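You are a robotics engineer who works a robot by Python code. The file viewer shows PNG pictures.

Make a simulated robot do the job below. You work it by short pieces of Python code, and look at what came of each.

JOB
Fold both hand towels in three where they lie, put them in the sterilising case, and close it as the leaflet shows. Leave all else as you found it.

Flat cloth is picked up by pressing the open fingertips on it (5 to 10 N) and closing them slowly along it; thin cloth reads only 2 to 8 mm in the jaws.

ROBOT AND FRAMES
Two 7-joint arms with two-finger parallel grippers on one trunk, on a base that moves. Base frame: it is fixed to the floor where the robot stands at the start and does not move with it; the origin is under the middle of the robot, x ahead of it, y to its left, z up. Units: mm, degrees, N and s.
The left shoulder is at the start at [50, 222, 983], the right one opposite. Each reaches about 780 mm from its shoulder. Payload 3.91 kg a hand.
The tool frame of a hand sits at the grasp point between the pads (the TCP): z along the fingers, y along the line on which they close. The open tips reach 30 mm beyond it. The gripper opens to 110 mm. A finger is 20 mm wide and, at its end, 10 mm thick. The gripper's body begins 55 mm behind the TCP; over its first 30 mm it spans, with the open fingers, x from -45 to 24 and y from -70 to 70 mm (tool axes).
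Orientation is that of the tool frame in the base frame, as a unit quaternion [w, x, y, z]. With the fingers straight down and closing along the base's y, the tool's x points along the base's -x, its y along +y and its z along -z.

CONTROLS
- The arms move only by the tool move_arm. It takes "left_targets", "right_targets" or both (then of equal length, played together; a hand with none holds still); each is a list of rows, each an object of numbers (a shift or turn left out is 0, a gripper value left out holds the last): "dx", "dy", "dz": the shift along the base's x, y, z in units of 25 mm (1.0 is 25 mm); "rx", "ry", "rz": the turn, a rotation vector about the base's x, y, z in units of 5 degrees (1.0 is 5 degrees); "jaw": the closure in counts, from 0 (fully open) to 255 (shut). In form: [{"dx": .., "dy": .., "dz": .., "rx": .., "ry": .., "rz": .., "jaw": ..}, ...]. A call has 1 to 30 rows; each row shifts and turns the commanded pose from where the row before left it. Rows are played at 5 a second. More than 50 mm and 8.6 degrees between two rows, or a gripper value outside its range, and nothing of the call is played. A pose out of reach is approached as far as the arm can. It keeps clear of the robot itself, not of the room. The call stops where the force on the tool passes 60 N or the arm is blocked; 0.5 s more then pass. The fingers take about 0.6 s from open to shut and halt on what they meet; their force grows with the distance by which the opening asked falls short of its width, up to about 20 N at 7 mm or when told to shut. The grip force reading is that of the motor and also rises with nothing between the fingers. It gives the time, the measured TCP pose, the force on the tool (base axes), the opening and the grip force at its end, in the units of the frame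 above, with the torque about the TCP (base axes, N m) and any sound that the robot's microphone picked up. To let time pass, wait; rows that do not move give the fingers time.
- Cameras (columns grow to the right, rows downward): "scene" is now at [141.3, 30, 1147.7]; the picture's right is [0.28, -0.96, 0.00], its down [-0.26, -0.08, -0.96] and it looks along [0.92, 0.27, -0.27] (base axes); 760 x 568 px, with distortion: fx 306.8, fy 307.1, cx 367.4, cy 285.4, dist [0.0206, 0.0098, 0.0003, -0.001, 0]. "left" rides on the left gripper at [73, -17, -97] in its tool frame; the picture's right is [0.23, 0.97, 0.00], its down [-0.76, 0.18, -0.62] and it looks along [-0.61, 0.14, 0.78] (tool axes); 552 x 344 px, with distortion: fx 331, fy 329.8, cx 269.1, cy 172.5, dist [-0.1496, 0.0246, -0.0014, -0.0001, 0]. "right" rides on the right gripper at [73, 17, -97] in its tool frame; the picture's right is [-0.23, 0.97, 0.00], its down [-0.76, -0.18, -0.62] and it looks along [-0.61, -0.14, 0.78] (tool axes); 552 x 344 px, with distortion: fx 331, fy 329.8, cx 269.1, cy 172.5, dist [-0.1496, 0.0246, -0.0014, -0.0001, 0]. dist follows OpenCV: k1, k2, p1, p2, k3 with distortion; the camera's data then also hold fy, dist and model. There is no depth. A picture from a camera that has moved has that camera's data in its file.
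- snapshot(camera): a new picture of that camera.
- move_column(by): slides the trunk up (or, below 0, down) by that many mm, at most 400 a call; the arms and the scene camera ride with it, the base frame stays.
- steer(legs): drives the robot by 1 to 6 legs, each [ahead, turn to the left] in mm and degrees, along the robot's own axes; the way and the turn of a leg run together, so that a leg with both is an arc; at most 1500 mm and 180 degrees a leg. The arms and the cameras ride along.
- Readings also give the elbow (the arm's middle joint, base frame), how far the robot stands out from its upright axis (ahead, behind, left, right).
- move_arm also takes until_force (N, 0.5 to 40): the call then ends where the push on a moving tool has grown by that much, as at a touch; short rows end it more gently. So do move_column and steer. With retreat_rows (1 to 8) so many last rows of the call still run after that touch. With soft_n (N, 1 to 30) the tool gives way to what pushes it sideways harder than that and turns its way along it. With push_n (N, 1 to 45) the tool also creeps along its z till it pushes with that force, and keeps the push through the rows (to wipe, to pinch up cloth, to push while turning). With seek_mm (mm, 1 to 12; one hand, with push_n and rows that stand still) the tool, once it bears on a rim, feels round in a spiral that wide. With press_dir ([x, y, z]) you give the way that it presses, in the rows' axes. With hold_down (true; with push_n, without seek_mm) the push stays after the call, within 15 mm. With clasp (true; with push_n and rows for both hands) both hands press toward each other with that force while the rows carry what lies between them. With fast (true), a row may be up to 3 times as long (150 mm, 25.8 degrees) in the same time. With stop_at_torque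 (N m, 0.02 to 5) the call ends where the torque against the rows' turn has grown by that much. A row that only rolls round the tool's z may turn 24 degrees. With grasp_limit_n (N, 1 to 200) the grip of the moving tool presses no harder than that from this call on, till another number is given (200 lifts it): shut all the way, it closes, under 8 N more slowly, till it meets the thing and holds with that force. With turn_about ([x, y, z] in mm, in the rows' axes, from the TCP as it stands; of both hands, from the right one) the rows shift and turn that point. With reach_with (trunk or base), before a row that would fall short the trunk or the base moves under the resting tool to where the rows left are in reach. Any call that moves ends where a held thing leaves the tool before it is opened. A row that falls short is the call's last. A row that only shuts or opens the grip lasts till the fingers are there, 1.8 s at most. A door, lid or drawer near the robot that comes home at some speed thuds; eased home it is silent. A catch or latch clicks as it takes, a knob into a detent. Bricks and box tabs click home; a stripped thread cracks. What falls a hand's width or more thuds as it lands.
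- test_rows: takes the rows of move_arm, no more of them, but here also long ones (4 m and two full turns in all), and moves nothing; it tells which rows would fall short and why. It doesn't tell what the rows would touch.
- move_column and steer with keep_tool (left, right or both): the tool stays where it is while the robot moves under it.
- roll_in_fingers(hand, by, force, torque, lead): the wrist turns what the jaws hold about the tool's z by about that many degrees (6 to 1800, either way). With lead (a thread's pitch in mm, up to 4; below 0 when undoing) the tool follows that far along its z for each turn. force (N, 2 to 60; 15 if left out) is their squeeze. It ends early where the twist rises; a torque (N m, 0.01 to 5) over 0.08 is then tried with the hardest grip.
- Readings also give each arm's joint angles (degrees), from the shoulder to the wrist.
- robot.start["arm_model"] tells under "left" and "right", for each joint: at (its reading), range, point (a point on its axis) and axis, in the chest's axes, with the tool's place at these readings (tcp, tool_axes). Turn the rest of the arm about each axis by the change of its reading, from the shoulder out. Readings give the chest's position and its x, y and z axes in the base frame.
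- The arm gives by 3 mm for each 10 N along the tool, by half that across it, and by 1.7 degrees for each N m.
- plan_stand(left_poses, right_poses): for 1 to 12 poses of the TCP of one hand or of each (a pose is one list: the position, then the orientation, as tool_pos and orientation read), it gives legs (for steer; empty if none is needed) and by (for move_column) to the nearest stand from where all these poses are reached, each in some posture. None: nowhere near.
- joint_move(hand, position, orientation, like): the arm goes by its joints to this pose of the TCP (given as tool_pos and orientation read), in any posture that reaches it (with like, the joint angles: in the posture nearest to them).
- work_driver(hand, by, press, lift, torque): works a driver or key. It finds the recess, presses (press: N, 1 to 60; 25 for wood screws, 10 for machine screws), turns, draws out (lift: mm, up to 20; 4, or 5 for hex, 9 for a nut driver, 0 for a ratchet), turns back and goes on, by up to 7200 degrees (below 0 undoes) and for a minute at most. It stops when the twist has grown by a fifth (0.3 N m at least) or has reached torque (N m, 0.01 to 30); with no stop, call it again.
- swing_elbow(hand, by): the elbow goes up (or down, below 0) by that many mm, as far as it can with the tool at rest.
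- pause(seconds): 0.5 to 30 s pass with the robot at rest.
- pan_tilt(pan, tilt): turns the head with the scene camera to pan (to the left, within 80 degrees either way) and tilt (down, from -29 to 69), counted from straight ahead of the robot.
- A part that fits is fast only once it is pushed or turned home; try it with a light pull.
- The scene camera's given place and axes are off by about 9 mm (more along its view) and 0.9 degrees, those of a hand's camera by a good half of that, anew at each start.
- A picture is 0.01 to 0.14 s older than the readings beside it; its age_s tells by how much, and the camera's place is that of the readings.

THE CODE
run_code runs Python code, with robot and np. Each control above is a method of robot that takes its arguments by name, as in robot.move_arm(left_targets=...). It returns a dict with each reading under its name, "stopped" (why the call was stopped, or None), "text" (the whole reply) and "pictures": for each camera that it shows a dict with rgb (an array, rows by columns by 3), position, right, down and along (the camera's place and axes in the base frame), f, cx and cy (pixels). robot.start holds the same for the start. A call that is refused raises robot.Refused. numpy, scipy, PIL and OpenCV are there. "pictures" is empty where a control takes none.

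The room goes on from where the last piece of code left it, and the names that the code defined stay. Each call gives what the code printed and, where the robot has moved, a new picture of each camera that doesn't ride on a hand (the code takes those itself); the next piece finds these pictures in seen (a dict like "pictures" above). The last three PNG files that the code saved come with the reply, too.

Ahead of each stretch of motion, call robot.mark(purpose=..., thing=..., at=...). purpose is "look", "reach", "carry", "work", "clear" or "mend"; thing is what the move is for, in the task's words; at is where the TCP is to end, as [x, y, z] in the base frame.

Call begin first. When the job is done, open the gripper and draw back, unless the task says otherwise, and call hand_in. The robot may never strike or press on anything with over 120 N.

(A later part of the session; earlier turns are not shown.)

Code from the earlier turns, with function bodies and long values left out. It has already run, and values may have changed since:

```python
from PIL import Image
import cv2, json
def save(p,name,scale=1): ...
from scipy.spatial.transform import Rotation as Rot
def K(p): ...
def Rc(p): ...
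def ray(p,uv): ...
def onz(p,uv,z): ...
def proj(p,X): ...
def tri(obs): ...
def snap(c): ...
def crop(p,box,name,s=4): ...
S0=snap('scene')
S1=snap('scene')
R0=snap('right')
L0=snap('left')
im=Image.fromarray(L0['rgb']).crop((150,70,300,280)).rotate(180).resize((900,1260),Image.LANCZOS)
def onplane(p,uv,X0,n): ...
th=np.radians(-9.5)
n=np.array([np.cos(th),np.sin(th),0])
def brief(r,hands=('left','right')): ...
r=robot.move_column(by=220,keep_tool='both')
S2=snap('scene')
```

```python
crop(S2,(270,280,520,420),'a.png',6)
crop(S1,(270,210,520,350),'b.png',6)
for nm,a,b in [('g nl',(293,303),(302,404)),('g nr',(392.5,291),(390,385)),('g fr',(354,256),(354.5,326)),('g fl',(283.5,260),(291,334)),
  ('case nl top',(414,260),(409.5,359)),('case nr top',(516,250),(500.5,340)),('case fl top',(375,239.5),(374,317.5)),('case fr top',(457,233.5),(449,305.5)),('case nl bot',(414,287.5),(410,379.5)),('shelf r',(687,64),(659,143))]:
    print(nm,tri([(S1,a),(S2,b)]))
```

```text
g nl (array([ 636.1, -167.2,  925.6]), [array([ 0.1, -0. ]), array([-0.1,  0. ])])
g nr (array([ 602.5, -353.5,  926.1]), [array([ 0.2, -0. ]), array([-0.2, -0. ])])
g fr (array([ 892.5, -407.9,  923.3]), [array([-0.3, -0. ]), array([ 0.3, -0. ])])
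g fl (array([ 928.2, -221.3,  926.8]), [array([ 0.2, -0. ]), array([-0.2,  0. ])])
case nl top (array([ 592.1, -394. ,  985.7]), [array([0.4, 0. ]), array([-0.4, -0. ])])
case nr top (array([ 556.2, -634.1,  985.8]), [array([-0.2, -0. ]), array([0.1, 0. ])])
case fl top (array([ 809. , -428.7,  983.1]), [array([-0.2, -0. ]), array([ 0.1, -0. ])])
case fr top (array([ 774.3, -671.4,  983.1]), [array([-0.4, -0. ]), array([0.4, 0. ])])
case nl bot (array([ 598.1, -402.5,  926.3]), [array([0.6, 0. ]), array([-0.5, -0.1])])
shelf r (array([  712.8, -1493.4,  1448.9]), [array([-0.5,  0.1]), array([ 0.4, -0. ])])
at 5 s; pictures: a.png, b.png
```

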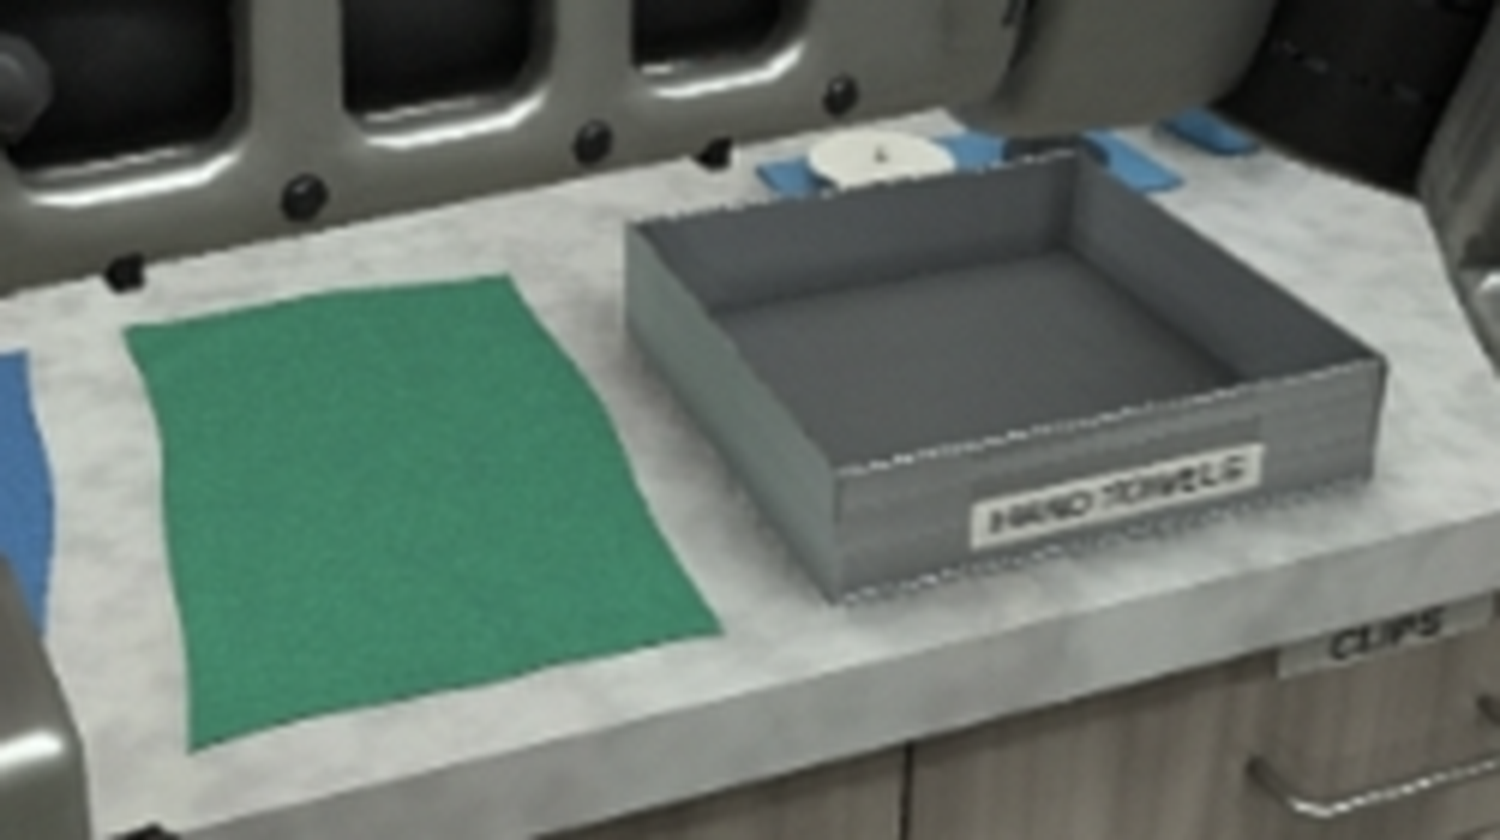

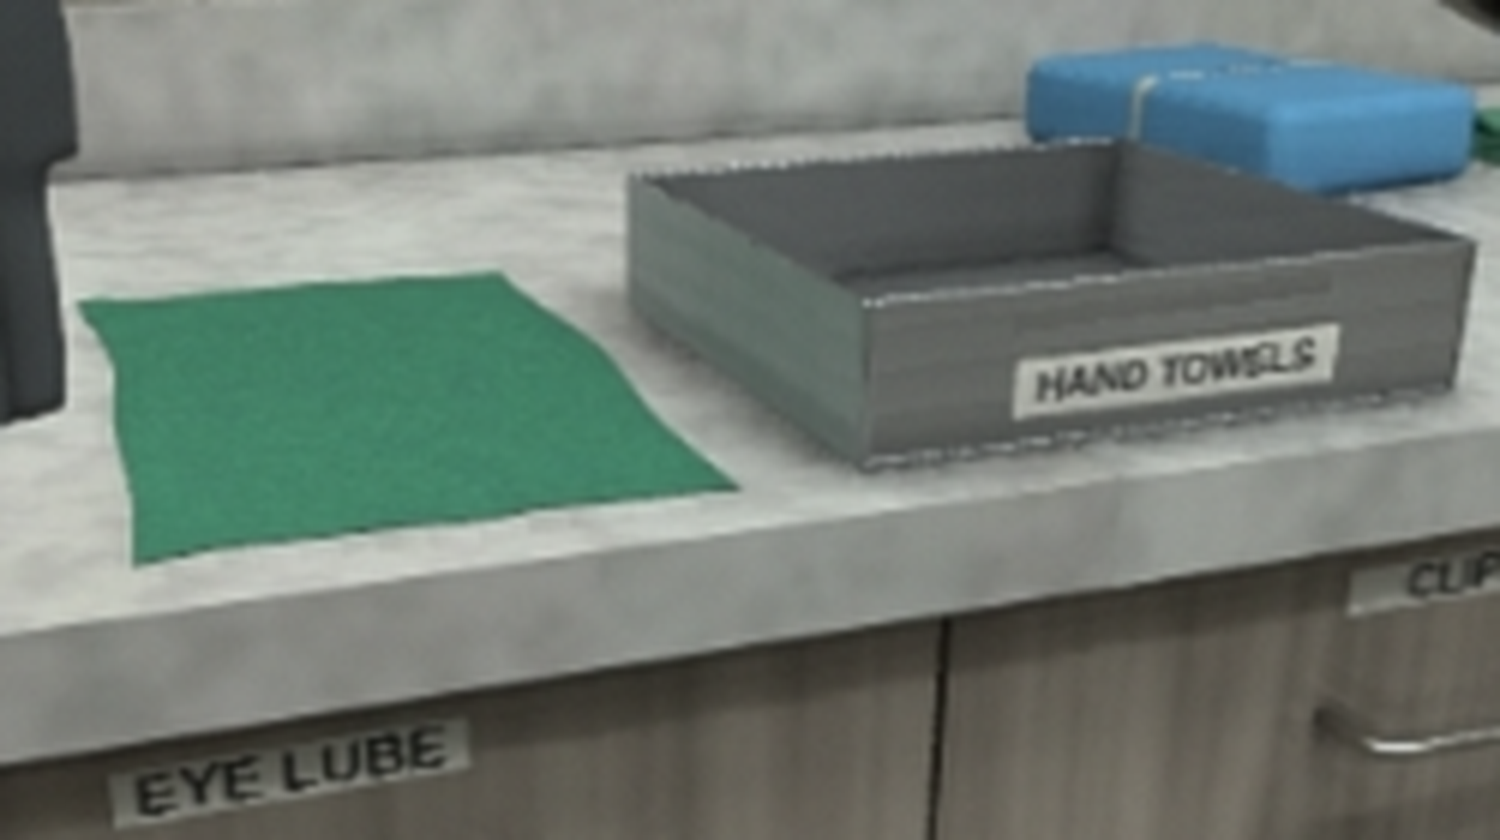

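```python
print(onz(S2,[(290,420),(400,392),(540,363),(731,318)],926))
print(onz(S2,[(416.5,306.5),(446,305)],935))
robot.mark(purpose='look',thing='hand towels and the room before the counter',at=[340,-23,1097])
r=robot.pan_tilt(pan=0,tilt=50)
S3=snap('scene'); save(S3,'scene.png',2); print(S3['position'])
```

```text
[[  604.8  -135.4   926. ]
 [  573.2  -360.5   926. ]
 [  504.2  -721.1   926. ]
 [  397.9 -1470.    926. ]]
[[ 902.3 -646.3  935. ]
 [ 865.2 -743.8  935. ]]
[ 125.2   -0.1 1308.4]
at 7 s; pictures: scene, scene.png
```

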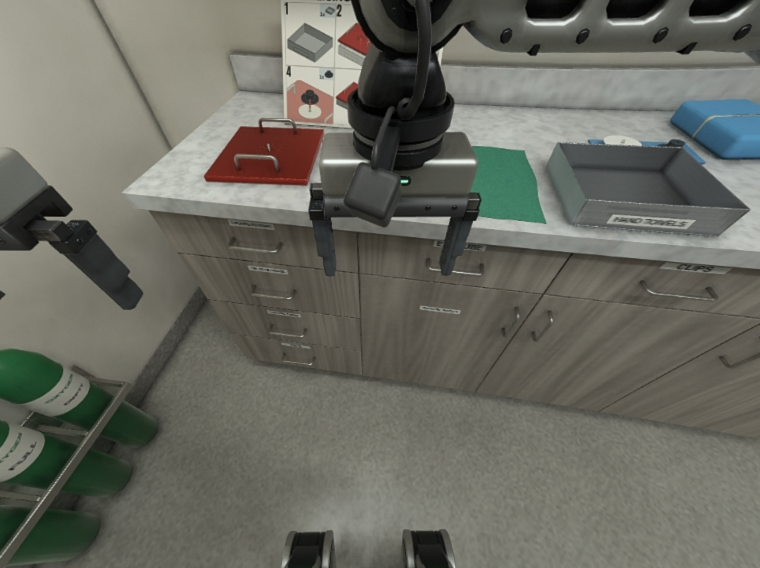

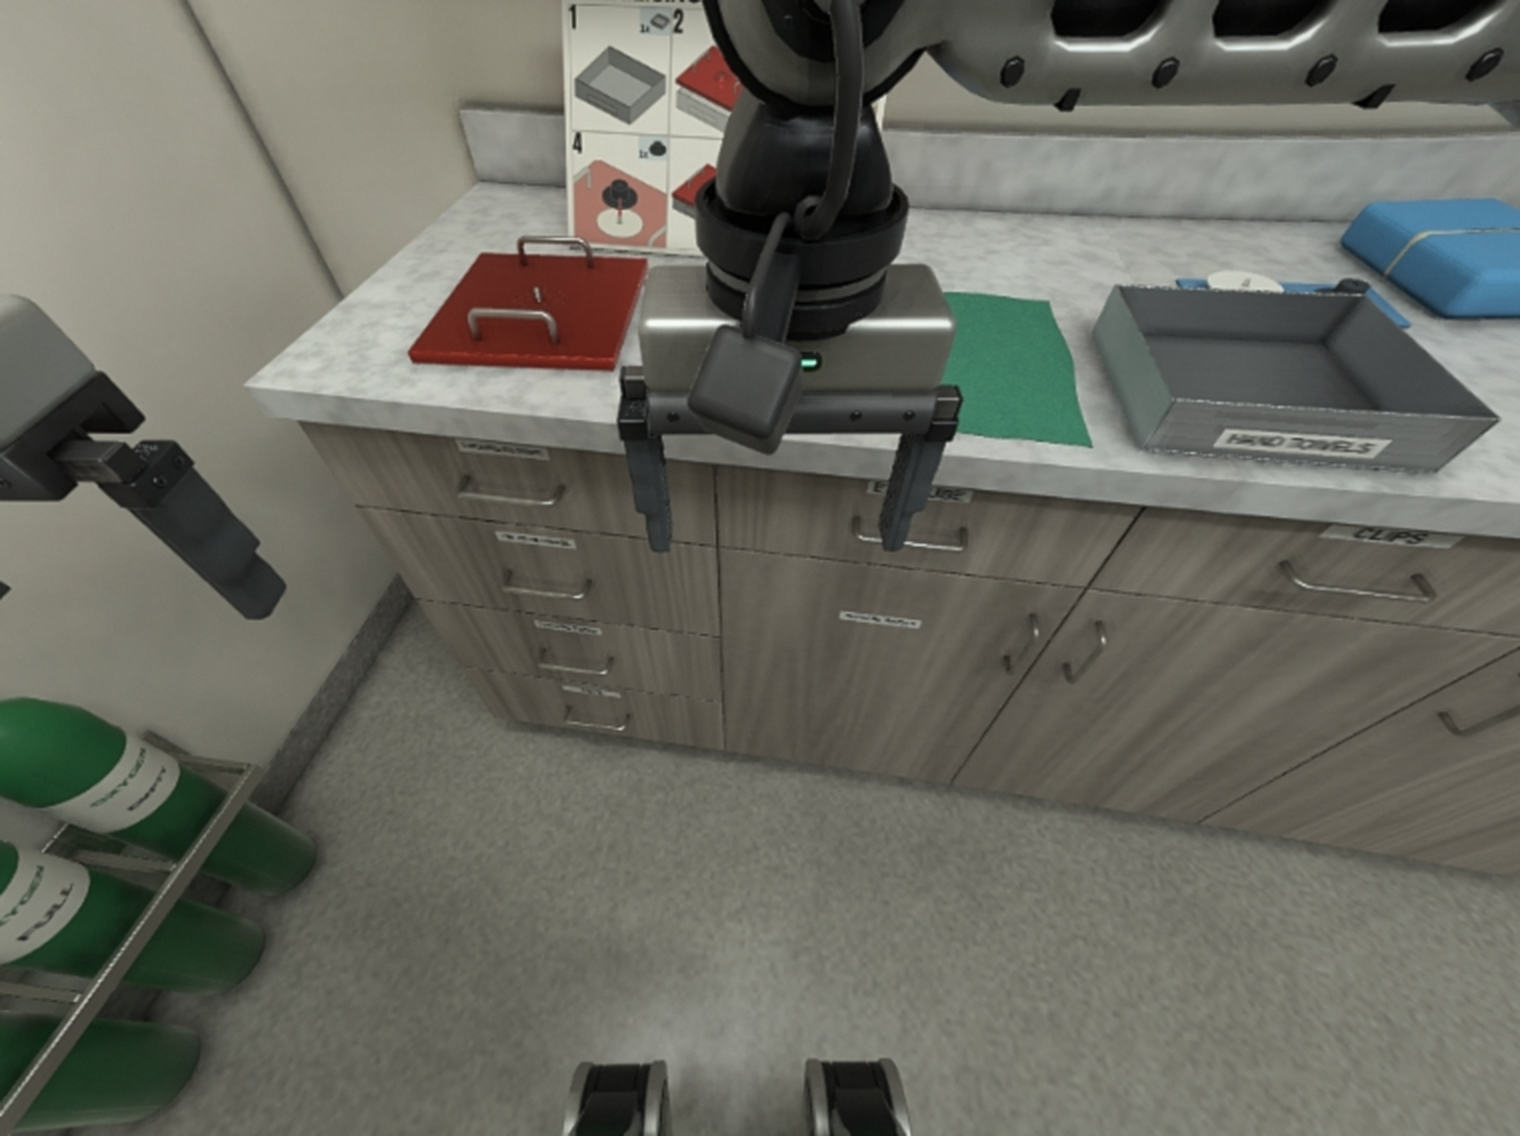

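```python
from scipy.optimize import least_squares
AM=robot.start['arm_model']
def fk(h,q,full=False):
    m=AM[h]; R=np.eye(3); t=np.zeros(3); pts=[]
    for i in range(7):
        a=np.array(m['axis'][i]);a=a/np.linalg.norm(a);p=np.array(m['point'][i])
        pts.append(R@p+t)
        Ri=Rot.from_rotvec(a*np.radians(q[i]-m['at'][i])).as_matrix()
        t=R@(p-Ri@p)+t; R=R@Ri
    P=R@np.array(m['tcp'])+t; RR=R@np.array(m['tool_axes']).T
    return (P,RR,pts) if full else (P,RR)
def ik(h,P,R,q0,w=0.02):
    rg=np.array(AM[h]['range']); q0=np.clip(q0,rg[:,0]+3.1,rg[:,1]-3.1)
    def f(q):
        p,r=fk(h,q)
        return np.r_[p-P,Rot.from_matrix(r@R.T).as_rotvec()*300,w*(q-q0)]
    s=least_squares(f,q0,bounds=(rg[:,0]+3,rg[:,1]-3))
    return s.x,np.linalg.norm(s.fun[:3]),np.degrees(np.linalg.norm(s.fun[3:6])/300)
def Rz(a): return Rot.from_euler('z',a,degrees=True).as_matrix()
def Rx(a): return Rot.from_euler('x',a,degrees=True).as_matrix()
def Ry(a): return Rot.from_euler('y',a,degrees=True).as_matrix()
DOWN=np.diag([-1.,1,-1])
def q2R(q): return Rot.from_quat([q[1],q[2],q[3],q[0]]).as_matrix()
def R2q(R):
    q=Rot.from_matrix(R).as_quat(); return [q[3],q[0],q[1],q[2]]
ST=robot.snapshot(camera='scene'); print(ST.keys())
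r_last=r
for h in ('left','right'):
    print(fk(h,r[h+'_joint angles'])[0]+r['chest position'],r[h+'_tool_pos'])
qL=np.array(r['left_joint angles']);qR=np.array(r['right_joint angles'])
for P in [(330,260,-140),(300,195,-245),(560,195,-245),(300,-40,-245),(560,-40,-245)]:
    for h,q0,s in (('left',qL,1),('right',qR,-1)):
        q,e,a=ik(h,np.array(P)*[1,s,1],Rz(-90*s)@DOWN,q0)
        print(h,P,q,round(e,1),round(a,1),fk(h,q,True)[2][3])
```

```text
dict_keys(['stopped', 'text', 'taken', 'pictures'])
[ 293.5  276.4 1106.2] [293.6, 276.2, 1106.6]
[ 339.6  -22.4 1098.2] [340.5, -23.5, 1098.0]
left (330, 260, -140) [ -63.   130.5   68.9  141.   -86.    85.2 -169. ] 85.7 16.8 [238.2 436.4  87.8]
right (330, 260, -140) [  81.3   51.1  -65.2  141.   -81.8  112.  -169. ] 90.6 13.6 [ 249.8 -442.5  -22.2]
left (300, 195, -245) [ -54.6  144.    31.7  141.  -104.8   47.9 -169. ] 24.6 5.8 [261.2 388.6 129.1]
right (300, 195, -245) [ 123.5   35.8 -144.   141.  -102.6   51.7 -169. ] 28.3 5.6 [ 265.8 -386.7  123.7]
left (560, 195, -245) [ -63.   144.    33.5  113.5 -117.8   37.1 -169. ] 94.4 27.2 [277.9 388.2  97.4]
right (560, 195, -245) [ 114.2   22.8 -144.   105.6 -107.5   41.1 -169. ] 88.5 25.1 [ 310.9 -326.7   99.7]
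left (300, -40, -245) [ -63.   144.    60.6  138.3  -89.8   53.4 -169. ] 127.6 13.5 [278.1 383.  105.2]
right (300, -40, -245) [  91.3    7.  -101.8  110.6  -92.9   78.6 -166.2] 0.0 0.0 [ 347.8 -238.8    2.8]
left (560, -40, -245) [ -63.   144.    52.8  120.7 -104.4   43.8 -169. ] 189.9 28.6 [278.4 384.2 102.8]
right (560, -40, -245) [ 107.6   -1.7 -129.4   87.1  -90.    47.9 -169. ] 81.5 22.5 [ 336.9 -197.8   77.9]
at 7 s; pictures: none, as the robot has not moved
```

```python
rng=np.random.default_rng(0)
def ikall(h,P,R,n=25):
    rg=np.array(AM[h]['range']); out=[]
    for i in range(n):
        q,e,a=ik(h,np.array(P,float),R,rng.uniform(rg[:,0],rg[:,1]),w=0.001)
        if e<1 and a<0.5: out.append(q)
    return out
import time;t=time.time()
for P in [(300,75,-245),(540,75,-245)]:
  for yaw in (-90,-45,90):
    print(P,yaw)
    for q in sorted(ikall('left',P,Rz(yaw)@DOWN,20),key=lambda q:q[6]): 
        el=fk('left',q,True)[2][3]
        if el[2]>-80: print('   ',q,el)
print(time.time()-t)
```

```text
(300, 75, -245) -90
(300, 75, -245) -45
    [ 83.4  31.9 -95.7 127.4  79.9 -86.2  51.1] [311.2 362.6 -32.4]
    [  92.4   30.5 -104.5  127.4   83.5  -78.2   52.3] [316.2 356.7   5.9]
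(300, 75, -245) 90
    [ 133.1    2.5 -144.   127.5  -66.8   29.5   -1.2] [278.5 223.3 191.8]
    [  93.6   30.3 -105.7  127.5  -96.1   77.1    7.4] [316.6 355.5  11.2]
    [  95.8   29.7 -107.9  127.5  -95.1   75.1    7.6] [317.3 353.   21. ]
    [ 114.8   20.8 -126.4  127.5  -86.    55.2    7.9] [312.8 312.7 108.3]
(540, 75, -245) -90
    [ 81.6  15.4 -86.4  65.4  82.1 -87.9 -40.2] [339.3 282.  -41.5]
    [ 106.8    5.9 -135.2   65.4  -52.4   61.4  132.6] [339.  238.5  72.2]
    [  73.    13.7  -70.7   65.4 -111.3   96.3  137.6] [332.8 274.5 -79.3]
    [  92.    14.4 -105.4   65.4  -81.9   77.4  139.8] [343.1 277.3   5.2]
(540, 75, -245) -45
    [  97.6   12.3 -115.9   65.4  107.7  -71.5    3.4] [343.2 268.1  30.4]
    [ 85.4  15.4 -93.2  65.4  87.8 -84.1   5.2] [341.2 282.1 -24.7]
(540, 75, -245) 90
    [  96.1   13.  -112.9   65.4  -75.1   73.2  -41.1] [343.3 271.2  23.4]
    [  99.2   11.5 -119.1   65.4  110.7  -69.8  137.8] [342.9 264.4  37.8]
56.49743866920471
at 7 s; pictures: none, as the robot has not moved
```

```python
AX={h:np.array([np.array(a)/np.linalg.norm(a) for a in AM[h]['axis']]) for h in AM}
PT={h:np.array(AM[h]['point'],float) for h in AM}
def rod(a,t):
    Kx=np.array([[0,-a[2],a[1]],[a[2],0,-a[0]],[-a[1],a[0],0]]);return np.eye(3)+np.sin(t)*Kx+(1-np.cos(t))*Kx@Kx
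def fkj(h,q):
    m=AM[h];R=np.eye(3);t=np.zeros(3);ps=[];ax=[]
    for i in range(7):
        a=AX[h][i];p=PT[h][i];ps.append(R@p+t);ax.append(R@a)
        Ri=rod(a,np.radians(q[i]-m['at'][i]));t=R@(p-Ri@p)+t;R=R@Ri
    P=R@np.array(m['tcp'])+t;ps=np.array(ps);ax=np.array(ax)
    return P,R@np.array(m['tool_axes']).T,np.r_[np.cross(ax,P-ps).T,300*ax.T],ps
def ik(h,P,R,q0,it=40):
    rg=np.array(AM[h]['range']);q=np.array(q0,float)
    for k in range(it):
        p,r,J,ps=fkj(h,q);e=np.r_[P-p,300*cv2.Rodrigues(R@r.T)[0].ravel()]
        if np.linalg.norm(e)<0.1:break
        dq=J.T@np.linalg.solve(J@J.T+300*np.eye(6),e)
        dq*=min(1,0.4/np.abs(dq).max())
        q=np.clip(q+np.degrees(dq),rg[:,0]+2,rg[:,1]-2)
    return q,np.linalg.norm(e[:3]),np.degrees(np.linalg.norm(e[3:])/300),ps
QF=np.array([88,20,-98,100,85,-83,-15.])
TH=-8.8
def uv2w(u,v,z=0): return Rz(TH)@np.array([u,v,z],float)
def w2uv(P): return np.array(P,float)@Rz(TH)
for nm,S,px in [('lid',S3,[(205.5,181),(307,184),(323.5,133),(240,130)]),('green',S3,[(546,222.5),(524,150)]),('edge',S3,[(122,192),(300,211),(560,236),(755,255)]),('case',S3,[(573,225),(719,235)])]:
    print(nm,w2uv(onz(S,px,928)))
print('blue',w2uv(onz(S1,[(133,325),(266,308),(179,271)],926)),w2uv(onz(S2,[(274,338.5)],926)))
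def chk(h,stand,u,v,z,yaw,zc=1203,R=None):
    su,sv,sa=stand
    P=Rz(-sa)@np.array([u-su,v-sv,z-zc]); RR=Rz(yaw-sa)@DOWN if R is None else Rz(-sa)@R
    q,e,a,ps=ik(h,P,RR,QF); return round(e),round(a),q,np.linalg.norm(ps[5]-ps[1]).round()
for stand in [(380,-45,0),(400,-45,0),(360,74,0),(360,-163,0)]:
    print(stand)
    for nm,vc in (('blue',74),('green',-163)):
        for u in (672,925):
            print('  ',nm,u,chk('left',stand,u,vc+75,958,-90),chk('right',stand,u,vc-75,958,90))
```

```text
lid [[685.1 470.6 928. ]
 [710.2 245.1 928. ]
 [960.5 269.1 928. ]
 [939.3 499.7 928. ]]
green [[ 648.8 -250.5  928. ]
 [ 941.1 -256.8  928. ]]
edge [[ 615.5  619.1  928. ]
 [ 612.8  232.1  928. ]
 [ 611.5 -267.4  928. ]
 [ 603.9 -565.6  928. ]]
case [[ 648.2 -299.   928. ]
 [ 652.2 -540.   928. ]]
blue [[647.2 165.1 926. ]
 [646.4 -22.2 926. ]
 [932.  159.7 926. ]] [[942.2 -29.9 926. ]]
(380, -45, 0)
   blue 672 (0, 0, array([  89. ,   59.5, -102.7,  137.5,   79.5,  -81.2,  -11.2]), np.float64(250.0)) (0, 0, array([ 86.2,   6.7, -97.5, 111.2,  83.5, -84. ,  15. ]), np.float64(364.0))
   blue 925 (0, 0, array([ 87.6,  31.6, -96.9,  71.5,  90.7, -81.6, -50.1]), np.float64(499.0)) (0, 0, array([ 85.5,  -8.8, -94.8,  39.4,  90.4, -83.9, -41.6]), np.float64(565.0))
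   green 672 (0, 0, array([ 86.2,   7. , -97.5, 111.4,  83.5, -84. ,  15. ]), np.float64(363.0)) (0, 0, array([  88.9,   59.3, -102.7,  137.5,   79.5,  -81.2,  -11. ]), np.float64(250.0))
   green 925 (0, 0, array([ 85.5,  -8.5, -94.9,  39.9,  90.4, -83.9, -41.5]), np.float64(564.0)) (0, 0, array([ 87.6,  31.5, -96.9,  71.4,  90.7, -81.6, -50. ]), np.float64(499.0))
(400, -45, 0)
   blue 672 (0, 0, array([  88.8,   60.8, -103.5,  141.6,   78.1,  -81.5,   -8.2]), np.float64(230.0)) (0, 0, array([ 85.9,   5.9, -97.7, 114.4,  82.9, -84.3,  19.2]), np.float64(351.0))
   blue 925 (0, 0, array([ 87.9,  34.9, -97.3,  78.5,  90. , -81.4, -46.3]), np.float64(479.0)) (0, 0, array([ 85.8,  -4.6, -95.1,  50.2,  89.9, -83.7, -35.1]), np.float64(547.0))
   green 672 (0, 0, array([ 86. ,   6.1, -97.8, 114.6,  82.9, -84.3,  19.1]), np.float64(350.0)) (0, 0, array([  88.8,   60.5, -103.5,  141.6,   78.1,  -81.5,   -8. ]), np.float64(231.0))
   green 925 (0, 0, array([ 85.9,  -4.3, -95.1,  50.5,  89.9, -83.7, -35. ]), np.float64(547.0)) (0, 0, array([ 87.9,  34.7, -97.3,  78.4,  90. , -81.4, -46.2]), np.float64(479.0))
(360, 74, 0)
   blue 672 (0, 0, array([ 87.6,  31.5, -99.4, 125.1,  82.1, -82.5,   4.3]), np.float64(306.0)) (0, 0, array([ 87.6,  31.5, -99.4, 125.1,  82.1, -82.5,   4.3]), np.float64(305.0))
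   blue 925 (0, 0, array([ 86.5,  10.9, -95.6,  54.8,  90.8, -82.9, -46. ]), np.float64(538.0)) (0, 0, array([ 86.5,  10.9, -95.6,  54.7,  90.8, -82.9, -46.1]), np.float64(538.0))
   green 672 (0, 0, array([ 84.9, -15.2, -96. ,  82. ,  85.8, -84.7,   7.7]), np.float64(468.0)) (0, 0, array([  90.9,   81.7, -103.6,  130.3,   81.8,  -80.3,  -40.7]), np.float64(282.0))
   green 925 (159, 14, array([ 85. , -19.5, -95.6,  26.9,  90.5, -82.2, -38.5]), np.float64(587.0)) (0, 0, array([ 87.6,  39.4, -97.3,  60.6,  92.7, -81.4, -68.9]), np.float64(526.0))
(360, -163, 0)
   blue 672 (0, 0, array([  90.9,   81.7, -103.6,  130.4,   81.8,  -80.3,  -40.7]), np.float64(282.0)) (0, 0, array([ 84.9, -15.3, -96. ,  82. ,  85.8, -84.7,   7.7]), np.float64(468.0))
   blue 925 (0, 0, array([ 87.6,  39.5, -97.3,  60.7,  92.7, -81.4, -68.9]), np.float64(526.0)) (160, 14, array([ 85. , -19.5, -95.5,  26.9,  90.4, -82.2, -38.5]), np.float64(587.0))
   green 672 (0, 0, array([ 87.6,  31.5, -99.4, 125.1,  82.1, -82.5,   4.3]), np.float64(306.0)) (0, 0, array([ 87.6,  31.5, -99.4, 125.1,  82.1, -82.5,   4.3]), np.float64(305.0))
   green 925 (0, 0, array([ 86.5,  10.9, -95.6,  54.8,  90.8, -82.9, -46. ]), np.float64(538.0)) (0, 0, array([ 86.5,  10.9, -95.6,  54.7,  90.8, -82.9, -46.1]), np.float64(538.0))
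at 7 s; pictures: none, as the robot has not moved
```

```python
robot.mark(purpose='reach',thing='hand towels',at=[310,-250,1070])
for h,s in (('right',-1),('left',1)):
    P=np.array([310,250*s,1070.]); R=Rz(-90*s)@DOWN
    q,e,a,ps=ik(h,P-[0,0,1203],R,QF); print(h,q,e,a)
    robot.mark(purpose='reach',thing='hand towels',at=P.tolist())
    r=robot.joint_move(hand=h,position=P.tolist(),orientation=[float(x) for x in R2q(R)],like=[float(x) for x in q]); brief(r)
print(r['stands out'])
S4=snap('scene');L4=snap('left');R4=snap('right')
save(L4,'left.png',2);save(R4,'right.png',2)
```

```text
right [102.6  70.9 -90.3 133.6 101.1 -95.6 -26.7] 0.054641745118073626 0.004895453515042719
t 11.3 stopped None base [1.0, -0.8, 0.0] chest [-0.8, 0.3, 1202.9]
  left [293.5, 276.2, 1106.7] [0.0, 0.0, 1.0, 0.001] F [0.7, -0.1, -0.7] w 110.2 g 0.1 q [-12.2, 117.0, 25.1, 133.7, -63.2, 79.8, -129.9] el [96.5, 483.6, 1338.1]
  right [309.2, -249.5, 1070.3] [-0.001, -0.706, 0.708, 0.002] F [0.1, 0.5, -0.1] w 109.9 g 0.0 q [101.8, 70.9, -89.3, 133.6, 101.2, -95.8, -26.5] el [163.8, -496.7, 1226.0]
left [102.6  70.9 -90.3 133.6 101.1 -95.5 -26.7] 0.05501918922021593 0.004884475071812923
t 15.8 stopped None base [1.0, -0.8, 0.0] chest [-0.8, 0.3, 1202.3]
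  left [309.4, 251.0, 1070.0] [-0.002, 0.709, 0.706, 0.0] F [-0.3, 0.1, 0.1] w 110.2 g 0.1 q [99.7, 70.8, -86.9, 133.5, 100.9, -96.8, -26.7] el [166.6, 496.7, 1223.4]
  right [310.0, -249.9, 1069.5] [-0.001, -0.706, 0.708, 0.002] F [0.2, -0.5, -0.2] w 109.9 g 0.0 q [98.0, 70.8, -85.0, 133.4, 100.7, -97.1, -26.4] el [165.6, -497.8, 1218.8]
[380.0, 293.0, 557.0, 557.0]
at 16 s; pictures: scene, left.png, right.png
```

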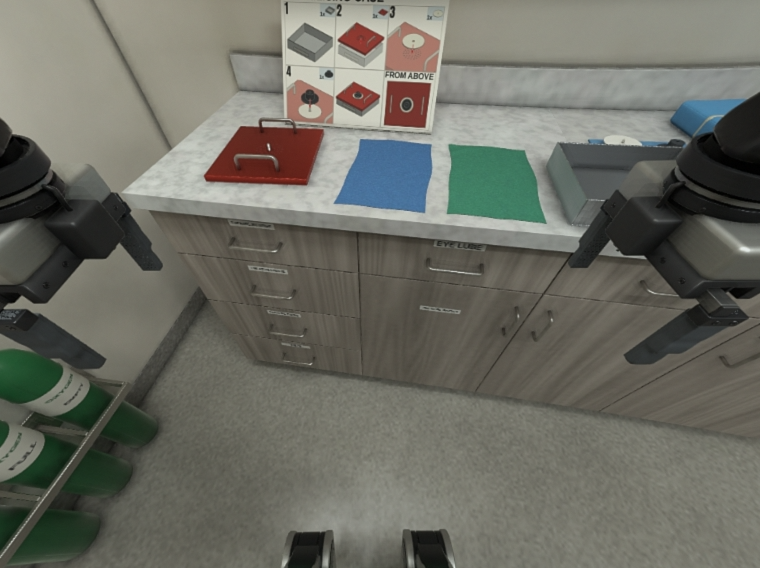

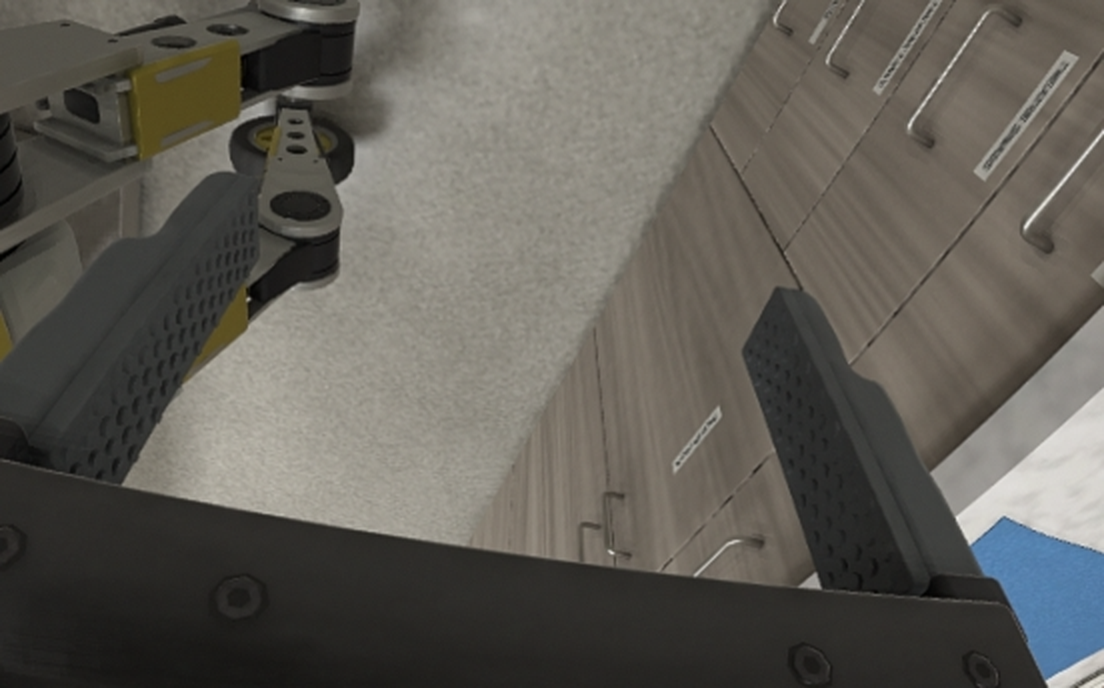

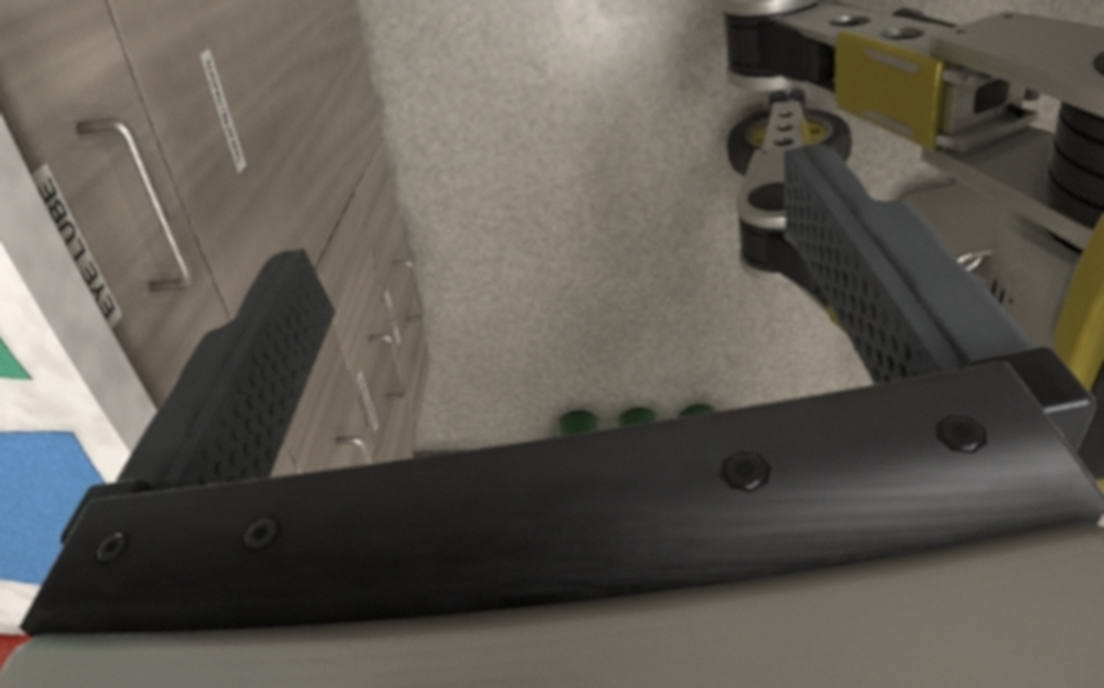

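```python
def T(nm,obs):
    X,res=tri(obs); print(nm,X,'uv',w2uv(X),res); return X
T('blue nl',[(S4,(334.5,203.5)),(L4,(502.5,259)),(S1,(133,325))])
T('blue nr',[(S4,(425,212)),(R4,(37,216)),(S1,(266,308))])
T('green nl',[(S4,(446.5,213)),(R4,(16,189)),(S1,(293,303)),(S2,(302,404))])
T('junction',[(S4,(359,274)),(L4,(424.5,182.5))])
T('junction2',[(S4,(360.5,318)),(L4,(393,125))])
T('knee L',[(S4,(310,531)),(L4,(178,20)),(R4,(370,125))])
T('knee R',[(S4,(428,531)),(L4,(170,130)),(R4,(363,22))])
T('handle',[(S4,(428,268)),(R4,(93,141))])
print(w2uv(onz(L4,[(502.5,259),(520,221)],930)),w2uv(onz(R4,[(37,216),(16,189),(40,148)],930)))
```

```text
blue nl [666.9  65.6 927.8] uv [649.  166.9 927.8] [array([ 0.9, -0.1]), array([-1. , -1.9]), array([-1.3, -1.4])]
blue nr [ 637.4 -120.6  919.9] uv [648.4 -21.7 919.9] [array([1.1, 3.2]), array([-6.4,  7.2]), array([0.1, 2.9])]
green nl [ 635.  -165.8  921.2] uv [652.9 -66.7 921.2] [array([2.2, 2.4]), array([-8.8,  7.9]), array([-0.3,  2.6]), array([-0.5,  2.3])]
junction [651.7  20.7 726.6] uv [640.8 120.1 726.6] [array([ 0. , -0.2]), array([-0.2, -0.2])]
junction2 [654.2  20.4 522. ] uv [643.4 120.3 522. ] [array([-0., -0.]), array([ 0., -0.])]
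knee L [149.5 124.6 476.3] uv [128.7 146.  476.3] [array([-2.5,  1.8]), array([-0.5,  1.7]), array([-1.5, -0.6])]
knee R [ 151.1 -126.5  494.1] uv [ 168.7 -101.9  494.1] [array([0.8, 0. ]), array([-1.2, -0.4]), array([-1.4,  0.7])]
handle [ 599.5 -140.1  792. ] uv [613.9 -46.8 792. ] [array([0.5, 3.5]), array([-4.5,  3.5])]
[[650.5 166.  930. ]
 [610.9 228.9 930. ]] [[ 619.6  -43.5  930. ]
 [ 622.7  -84.5  930. ]
 [ 564.5 -132.1  930. ]]
at 16 s; pictures: none, as the robot has not moved
```

```python
robot.mark(purpose='reach',thing='hand towels',at=uv2w(682,205,1070).tolist())
r=robot.steer(legs=[[190,-26.8],[188,18.0]]); brief(r)
b=r['robot x, y, heading']; print(w2uv([b[0],b[1],0]))
S5=snap('scene');L5=snap('left');R5=snap('right')
save(L5,'left.png',2);save(R5,'right.png',2);save(S5,'scene.png',2)
```

```text
t 24.7 stopped stopped in leg 2: the robot was blocked (base on something outside, ahead, 0.10 m up); the commanded pose is now the measured one base [315.2, -91.0, -13.2] chest [316.3, -90.5, 1203.4]
  left [676.6, 81.7, 1069.3] [0.0, 0.785, 0.619, -0.001] F [-0.2, -0.3, 0.4] w 110.2 g 0.0 q [99.6, 70.8, -86.8, 133.5, 100.9, -96.7, -26.7] el [590.5, 353.3, 1222.2]
  right [560.0, -404.4, 1070.0] [-0.001, -0.619, 0.786, 0.001] F [-1.1, -0.1, 0.8] w 109.9 g 0.1 q [97.9, 70.8, -85.0, 133.4, 100.7, -97.1, -26.4] el [363.4, -609.6, 1221.0]
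[325.4 -41.7   0. ]
at 25 s; pictures: scene, left.png, right.png, scene.png
```

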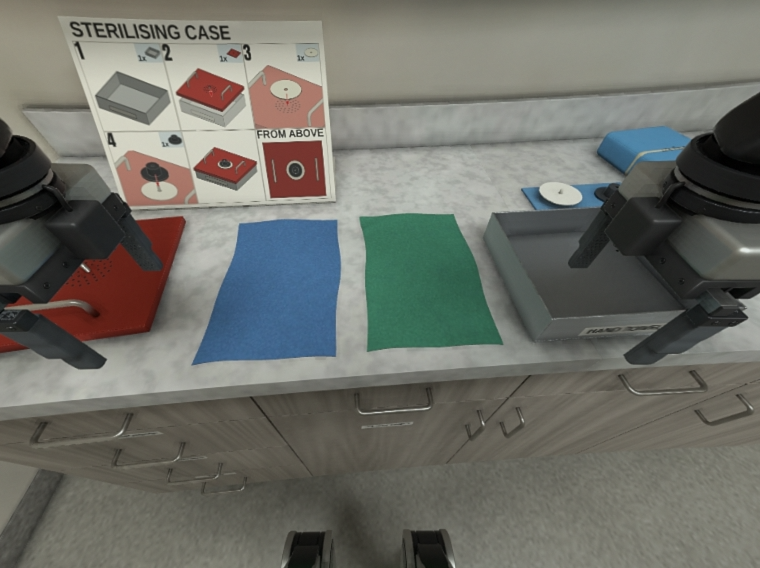

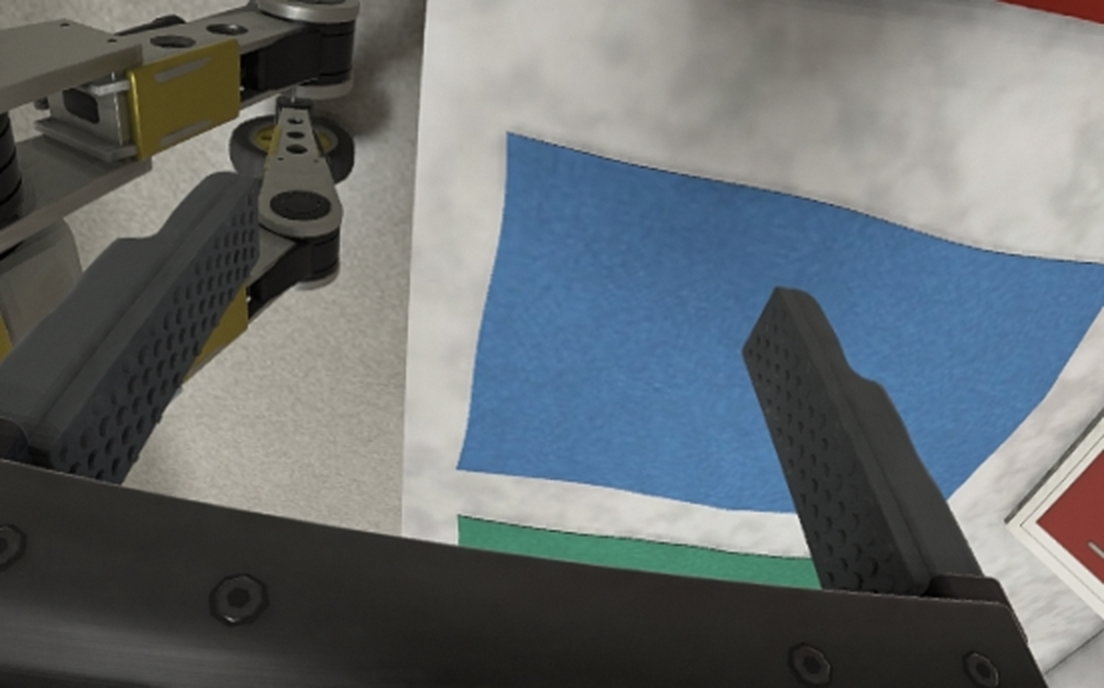

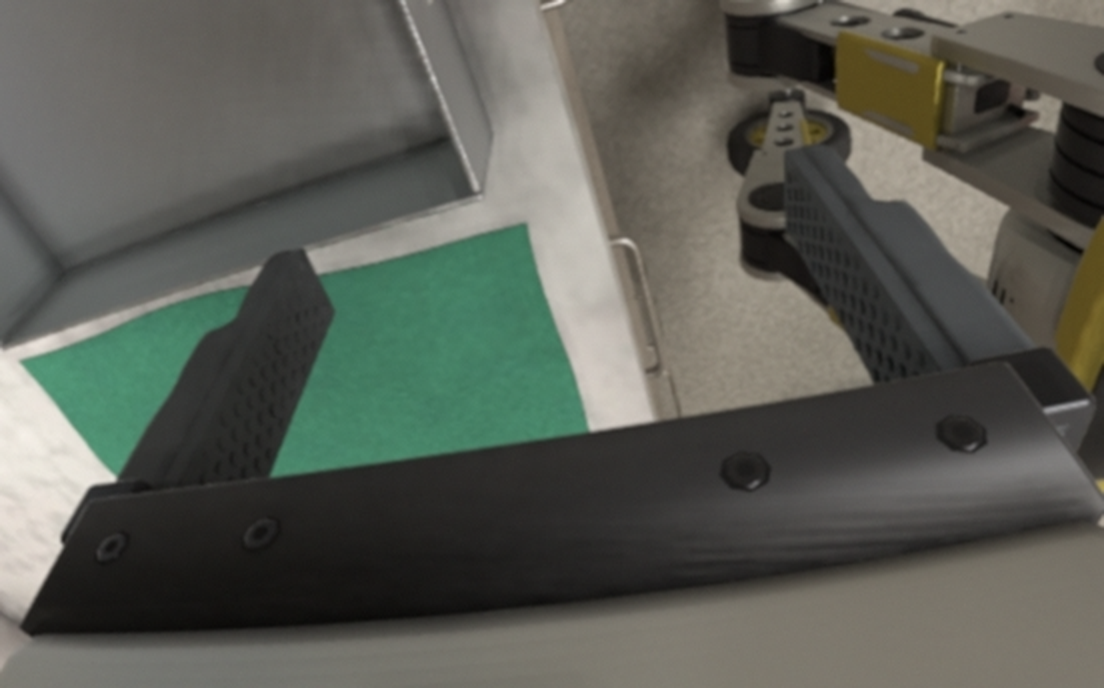

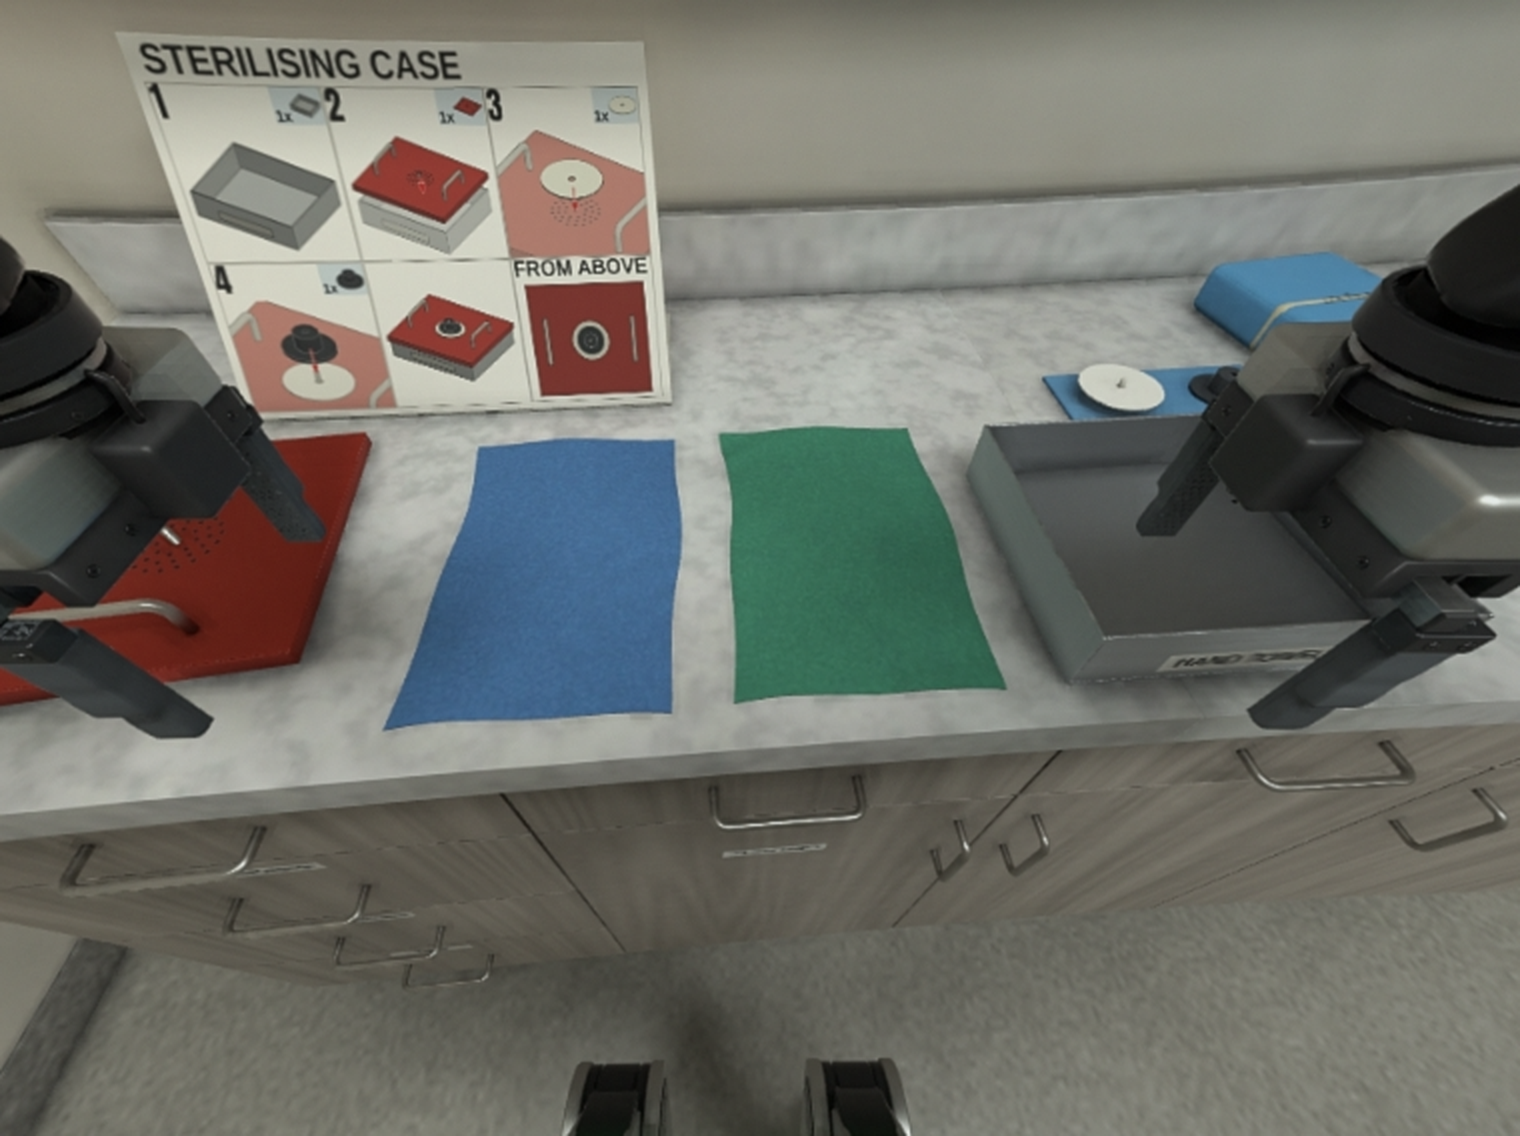

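```python
def softmask(p,col):
    im=p['rgb'].astype(np.float32)
    if col=='blue': m=im[...,2]-im[...,0]
    elif col=='green': m=im[...,1]-im[...,0]
    elif col=='red': m=im[...,0]-im[...,1]
    return m
def corner(p,col,uv,rad=14,rin=2.5):
    m=softmask(p,col);x,y=int(round(uv[0])),int(round(uv[1]));w=rad+5
    x0,y0=max(0,x-w),max(0,y-w);sub=m[y0:y+w+1,x0:x+w+1]
    hi,lo=np.percentile(sub,95),np.percentile(sub,30);s=8
    big=cv2.resize(sub,None,fx=s,fy=s,interpolation=cv2.INTER_LINEAR)>(hi+lo)/2
    cs,_=cv2.findContours(big.astype(np.uint8),cv2.RETR_LIST,cv2.CHAIN_APPROX_NONE)
    cs=[(c[:,0]+0.5)/s-0.5+[x0,y0] for c in cs if len(c)>60]
    c=min(cs,key=lambda c:np.linalg.norm(c-uv,axis=1).min());cc=np.array(uv,float)
    for it in range(3):
        i=np.argmin(np.linalg.norm(c-cc,axis=1));cr=np.roll(c,-i,0);ls=[]
        for seq in (cr,cr[::-1]):
            d=np.linalg.norm(seq-cc,axis=1);k=np.argmax(d>rad);pts=seq[:k][d[:k]>rin]
            mu=pts.mean(0);nn=np.linalg.svd(pts-mu,full_matrices=False)[2][1];ls.append((nn,nn@mu))
        cc=np.linalg.solve([l[0] for l in ls],[l[1] for l in ls])
    return cc
views={'S0':('scene',S0),'S1':('scene',S1),'S2':('scene',S2),'S4':('scene',S4),'S5':('scene',S5),'L0':('left',L0),'L4':('left',L4),'L5':('left',L5),'R0':('right',R0),'R4':('right',R4),'R5':('right',R5)}
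guess={'bnl':('blue',{'S1':(133,325),'S4':(334.5,203.5),'S5':(192,364),'L4':(502.5,259),'L5':(254,66)}),
'bnr':('blue',{'S0':(550,346),'S1':(266,308),'S4':(425,212),'S5':(335.5,356),'R4':(37,216),'L5':(228.5,234)}),
'bfl':('blue',{'S0':(460,286),'S1':(179,271),'S4':(360,139),'S5':(239.5,223.5)}),
'bfr':('blue',{'S0':(543,294),'S2':(274,338.5),'S4':(431,143.5),'S5':(337,220)}),
'gnl':('green',{'S0':(584,351),'S1':(293,303),'S2':(302,404),'S4':(446.5,213),'S5':(367.5,351),'R4':(16,189),'L5':(229,258)}),
'gnr':('green',{'S1':(392.5,291),'S2':(390,385),'S4':(546,222.5),'S5':(503,344),'R5':(263,112)}),
'gfl':('green',{'S0':(565,296),'S1':(283.5,260),'S2':(291,334),'S4':(448,144.5),'S5':(359.5,216.5)}),
'gfr':('green',{'S1':(354,256),'S2':(354.5,326),'S4':(524,150),'S5':(453.5,214),'R5':(10.5,180)})}
OBS=[]
for k,(col,d) in guess.items():
    for v,uv in d.items():
        try:
            c=corner(views[v][1],col,uv,rad=9 if v[0]=='S' else 10)
            ok=np.linalg.norm(c-uv)<2.5
        except Exception as e: c=np.array(uv);ok=False
        print(k,v,c-uv,ok,end=' | ')
        OBS.append((k,v,c if ok else np.array(uv,float)))
    print()
man={'j1':{'S0':(449,429),'S1':(195,425),'R0':(331,164),'S4':(359,274),'L4':(424.5,182.5)},
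'j2':{'S0':(446,513),'L0':(131,112),'R0':(320,109),'S1':(213,511),'S4':(360.5,318),'L4':(393,125)},
'j3':{'S1':(423,372),'R0':(102.5,175),'S4':(543.5,294),'S2':(418,447)}}
for k,d in man.items():
    for v,uv in d.items(): OBS.append((k,v,np.array(uv,float)))
CAL={c:np.zeros(6) for c in ('scene','left','right')}
def cal(p,c,x=None):
    x=CAL[c] if x is None else x
    R=Rc(p); u,_,vt=np.linalg.svd(R);R=u@vt
    R2=R@Rot.from_rotvec(np.radians(x[3:])).as_matrix()
    q=dict(p);q['position']=np.array(p['position'])+R@x[:3];q['right'],q['down'],q['along']=R2.T
    return q
def bundle(extra=None,fixed={},verbose=True):
    names=sorted({o[0] for o in OBS if o[0] not in fixed})
    X0=[tri([(cal(views[v][1],views[v][0]),uv) for k,v,uv in OBS if k==n])[0] for n in names]
    cams=['scene','left','right']
    def f(x):
        cs={c:x[6*i:6*i+6] for i,c in enumerate(cams)};X=dict(zip(names,x[18:].reshape(-1,3)));X.update(fixed)
        vs={v:cal(p,c,cs[c]) for v,(c,p) in views.items()}
        res=[proj(vs[v],X[k])[0]-uv for k,v,uv in OBS]
        pr=[cs['scene']/[5,5,8,.6,.6,.6]]+[cs[c]/[3,3,4,.5,.5,.5] for c in cams[1:]]
        ex=extra(X,vs) if extra else []
        return np.r_[np.ravel(res)/0.6,np.ravel(pr),ex]
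    s=least_squares(f,np.r_[np.ravel([CAL[c] for c in cams]),np.ravel(X0)],loss='soft_l1',f_scale=1.5)
    for i,c in enumerate(cams): CAL[c]=s.x[6*i:6*i+6]; print(c,np.round(CAL[c],2).tolist())
    X=dict(zip(names,s.x[18:].reshape(-1,3)))
    rs=s.fun[:2*len(OBS)].reshape(-1,2)*0.6
    print('rms',np.sqrt((rs**2).mean()),[(o[0],o[1],np.round(e,1).tolist()) for o,e in zip(OBS,rs) if np.linalg.norm(e)>1.5])
    if verbose:
        for n in names: print(n,w2uv(X[n]))
    return X
tw=['bnl','bnr','bfl','bfr','gnl','gnr','gfl','gfr']
def flat(X,vs):
    z=np.array([X[k][2] for k in tw]);return (z-z.mean())/0.3
XB=bundle(flat)
```

```text
bnl S1 [-1.3 -0.8] True | bnl S4 [-1.2 -0.5] True | bnl S5 [-0.9  0.5] True | bnl L4 [-1.2 -0.9] True | bnl L5 [-1.1 -0.4] True | 
bnr S0 [ 0.  -0.6] True | bnr S1 [ 0.1 -0.5] True | bnr S4 [-0.6  0.2] True | bnr S5 [-0.2 -0.3] True | bnr R4 [-1.3 -0.3] True | bnr L5 [-0.7  0.2] True | 
bfl S0 [-0.1 -1.1] True | bfl S1 [ 0.8 -1.4] True | bfl S4 [-0.3 -0.2] True | bfl S5 [-0.7 -0.4] True | 
bfr S0 [-1.3 -0.2] True | bfr S2 [-0.4 -0.4] True | bfr S4 [-0.4  0.4] True | bfr S5 [-0.2 -0.6] True | 
gnl S0 [-0.1 -0.6] True | gnl S1 [-1.2  0.3] True | gnl S2 [-0.8  0.2] True | gnl S4 [-0.2  0.2] True | gnl S5 [-0.9 -0.1] True | gnl R4 [-1.1  0. ] True | gnl L5 [-0.5 -0.3] True | 
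gnr S1 [-0.2 -0.4] True | gnr S2 [ 0.1 -0.2] True | gnr S4 [-0.4  0.2] True | gnr S5 [ 0.  -0.3] True | gnr R5 [-0.5 -0.7] True | 
gfl S0 [-2.4 -1.6] False | gfl S1 [-1.5 -0.6] True | gfl S2 [-1.4  0.1] True | gfl S4 [-0.5 -1.3] True | gfl S5 [-0.9 -0.4] True | 
gfr S1 [-1.9 -0.9] True | gfr S2 [-0.7 -0.6] True | gfr S4 [0.  0.3] True | gfr S5 [-0.5 -0.1] True | gfr R5 [-1.   0.2] True | 
scene [-0.11, 5.04, -2.81, -0.01, 0.39, 0.43]
left [6.94, -1.48, 5.22, 0.01, -0.52, -0.3]
right [0.17, 3.14, -3.75, -0.75, -0.49, -0.41]
rms 0.5307888321121594 [('j2', 'S0', [-3.2, 1.0]), ('j2', 'S1', [0.4, -1.6]), ('j3', 'R0', [-1.8, 0.2])]
bfl [945.3 156.6 923.4]
bfr [941.2 -32.8 923.4]
bnl [650.  166.7 923.3]
bnr [644.6 -24.  923.6]
gfl [948.5 -77.8 923.5]
gfr [ 937.  -267.9  923.4]
gnl [648.  -67.3 923.5]
gnr [ 642.6 -258.4  923.5]
j1 [646.8 116.5 716.2]
j2 [644.1 117.3 511.1]
j3 [ 651.4 -343.6  707.6]
at 25 s; pictures: none, as the robot has not moved
```

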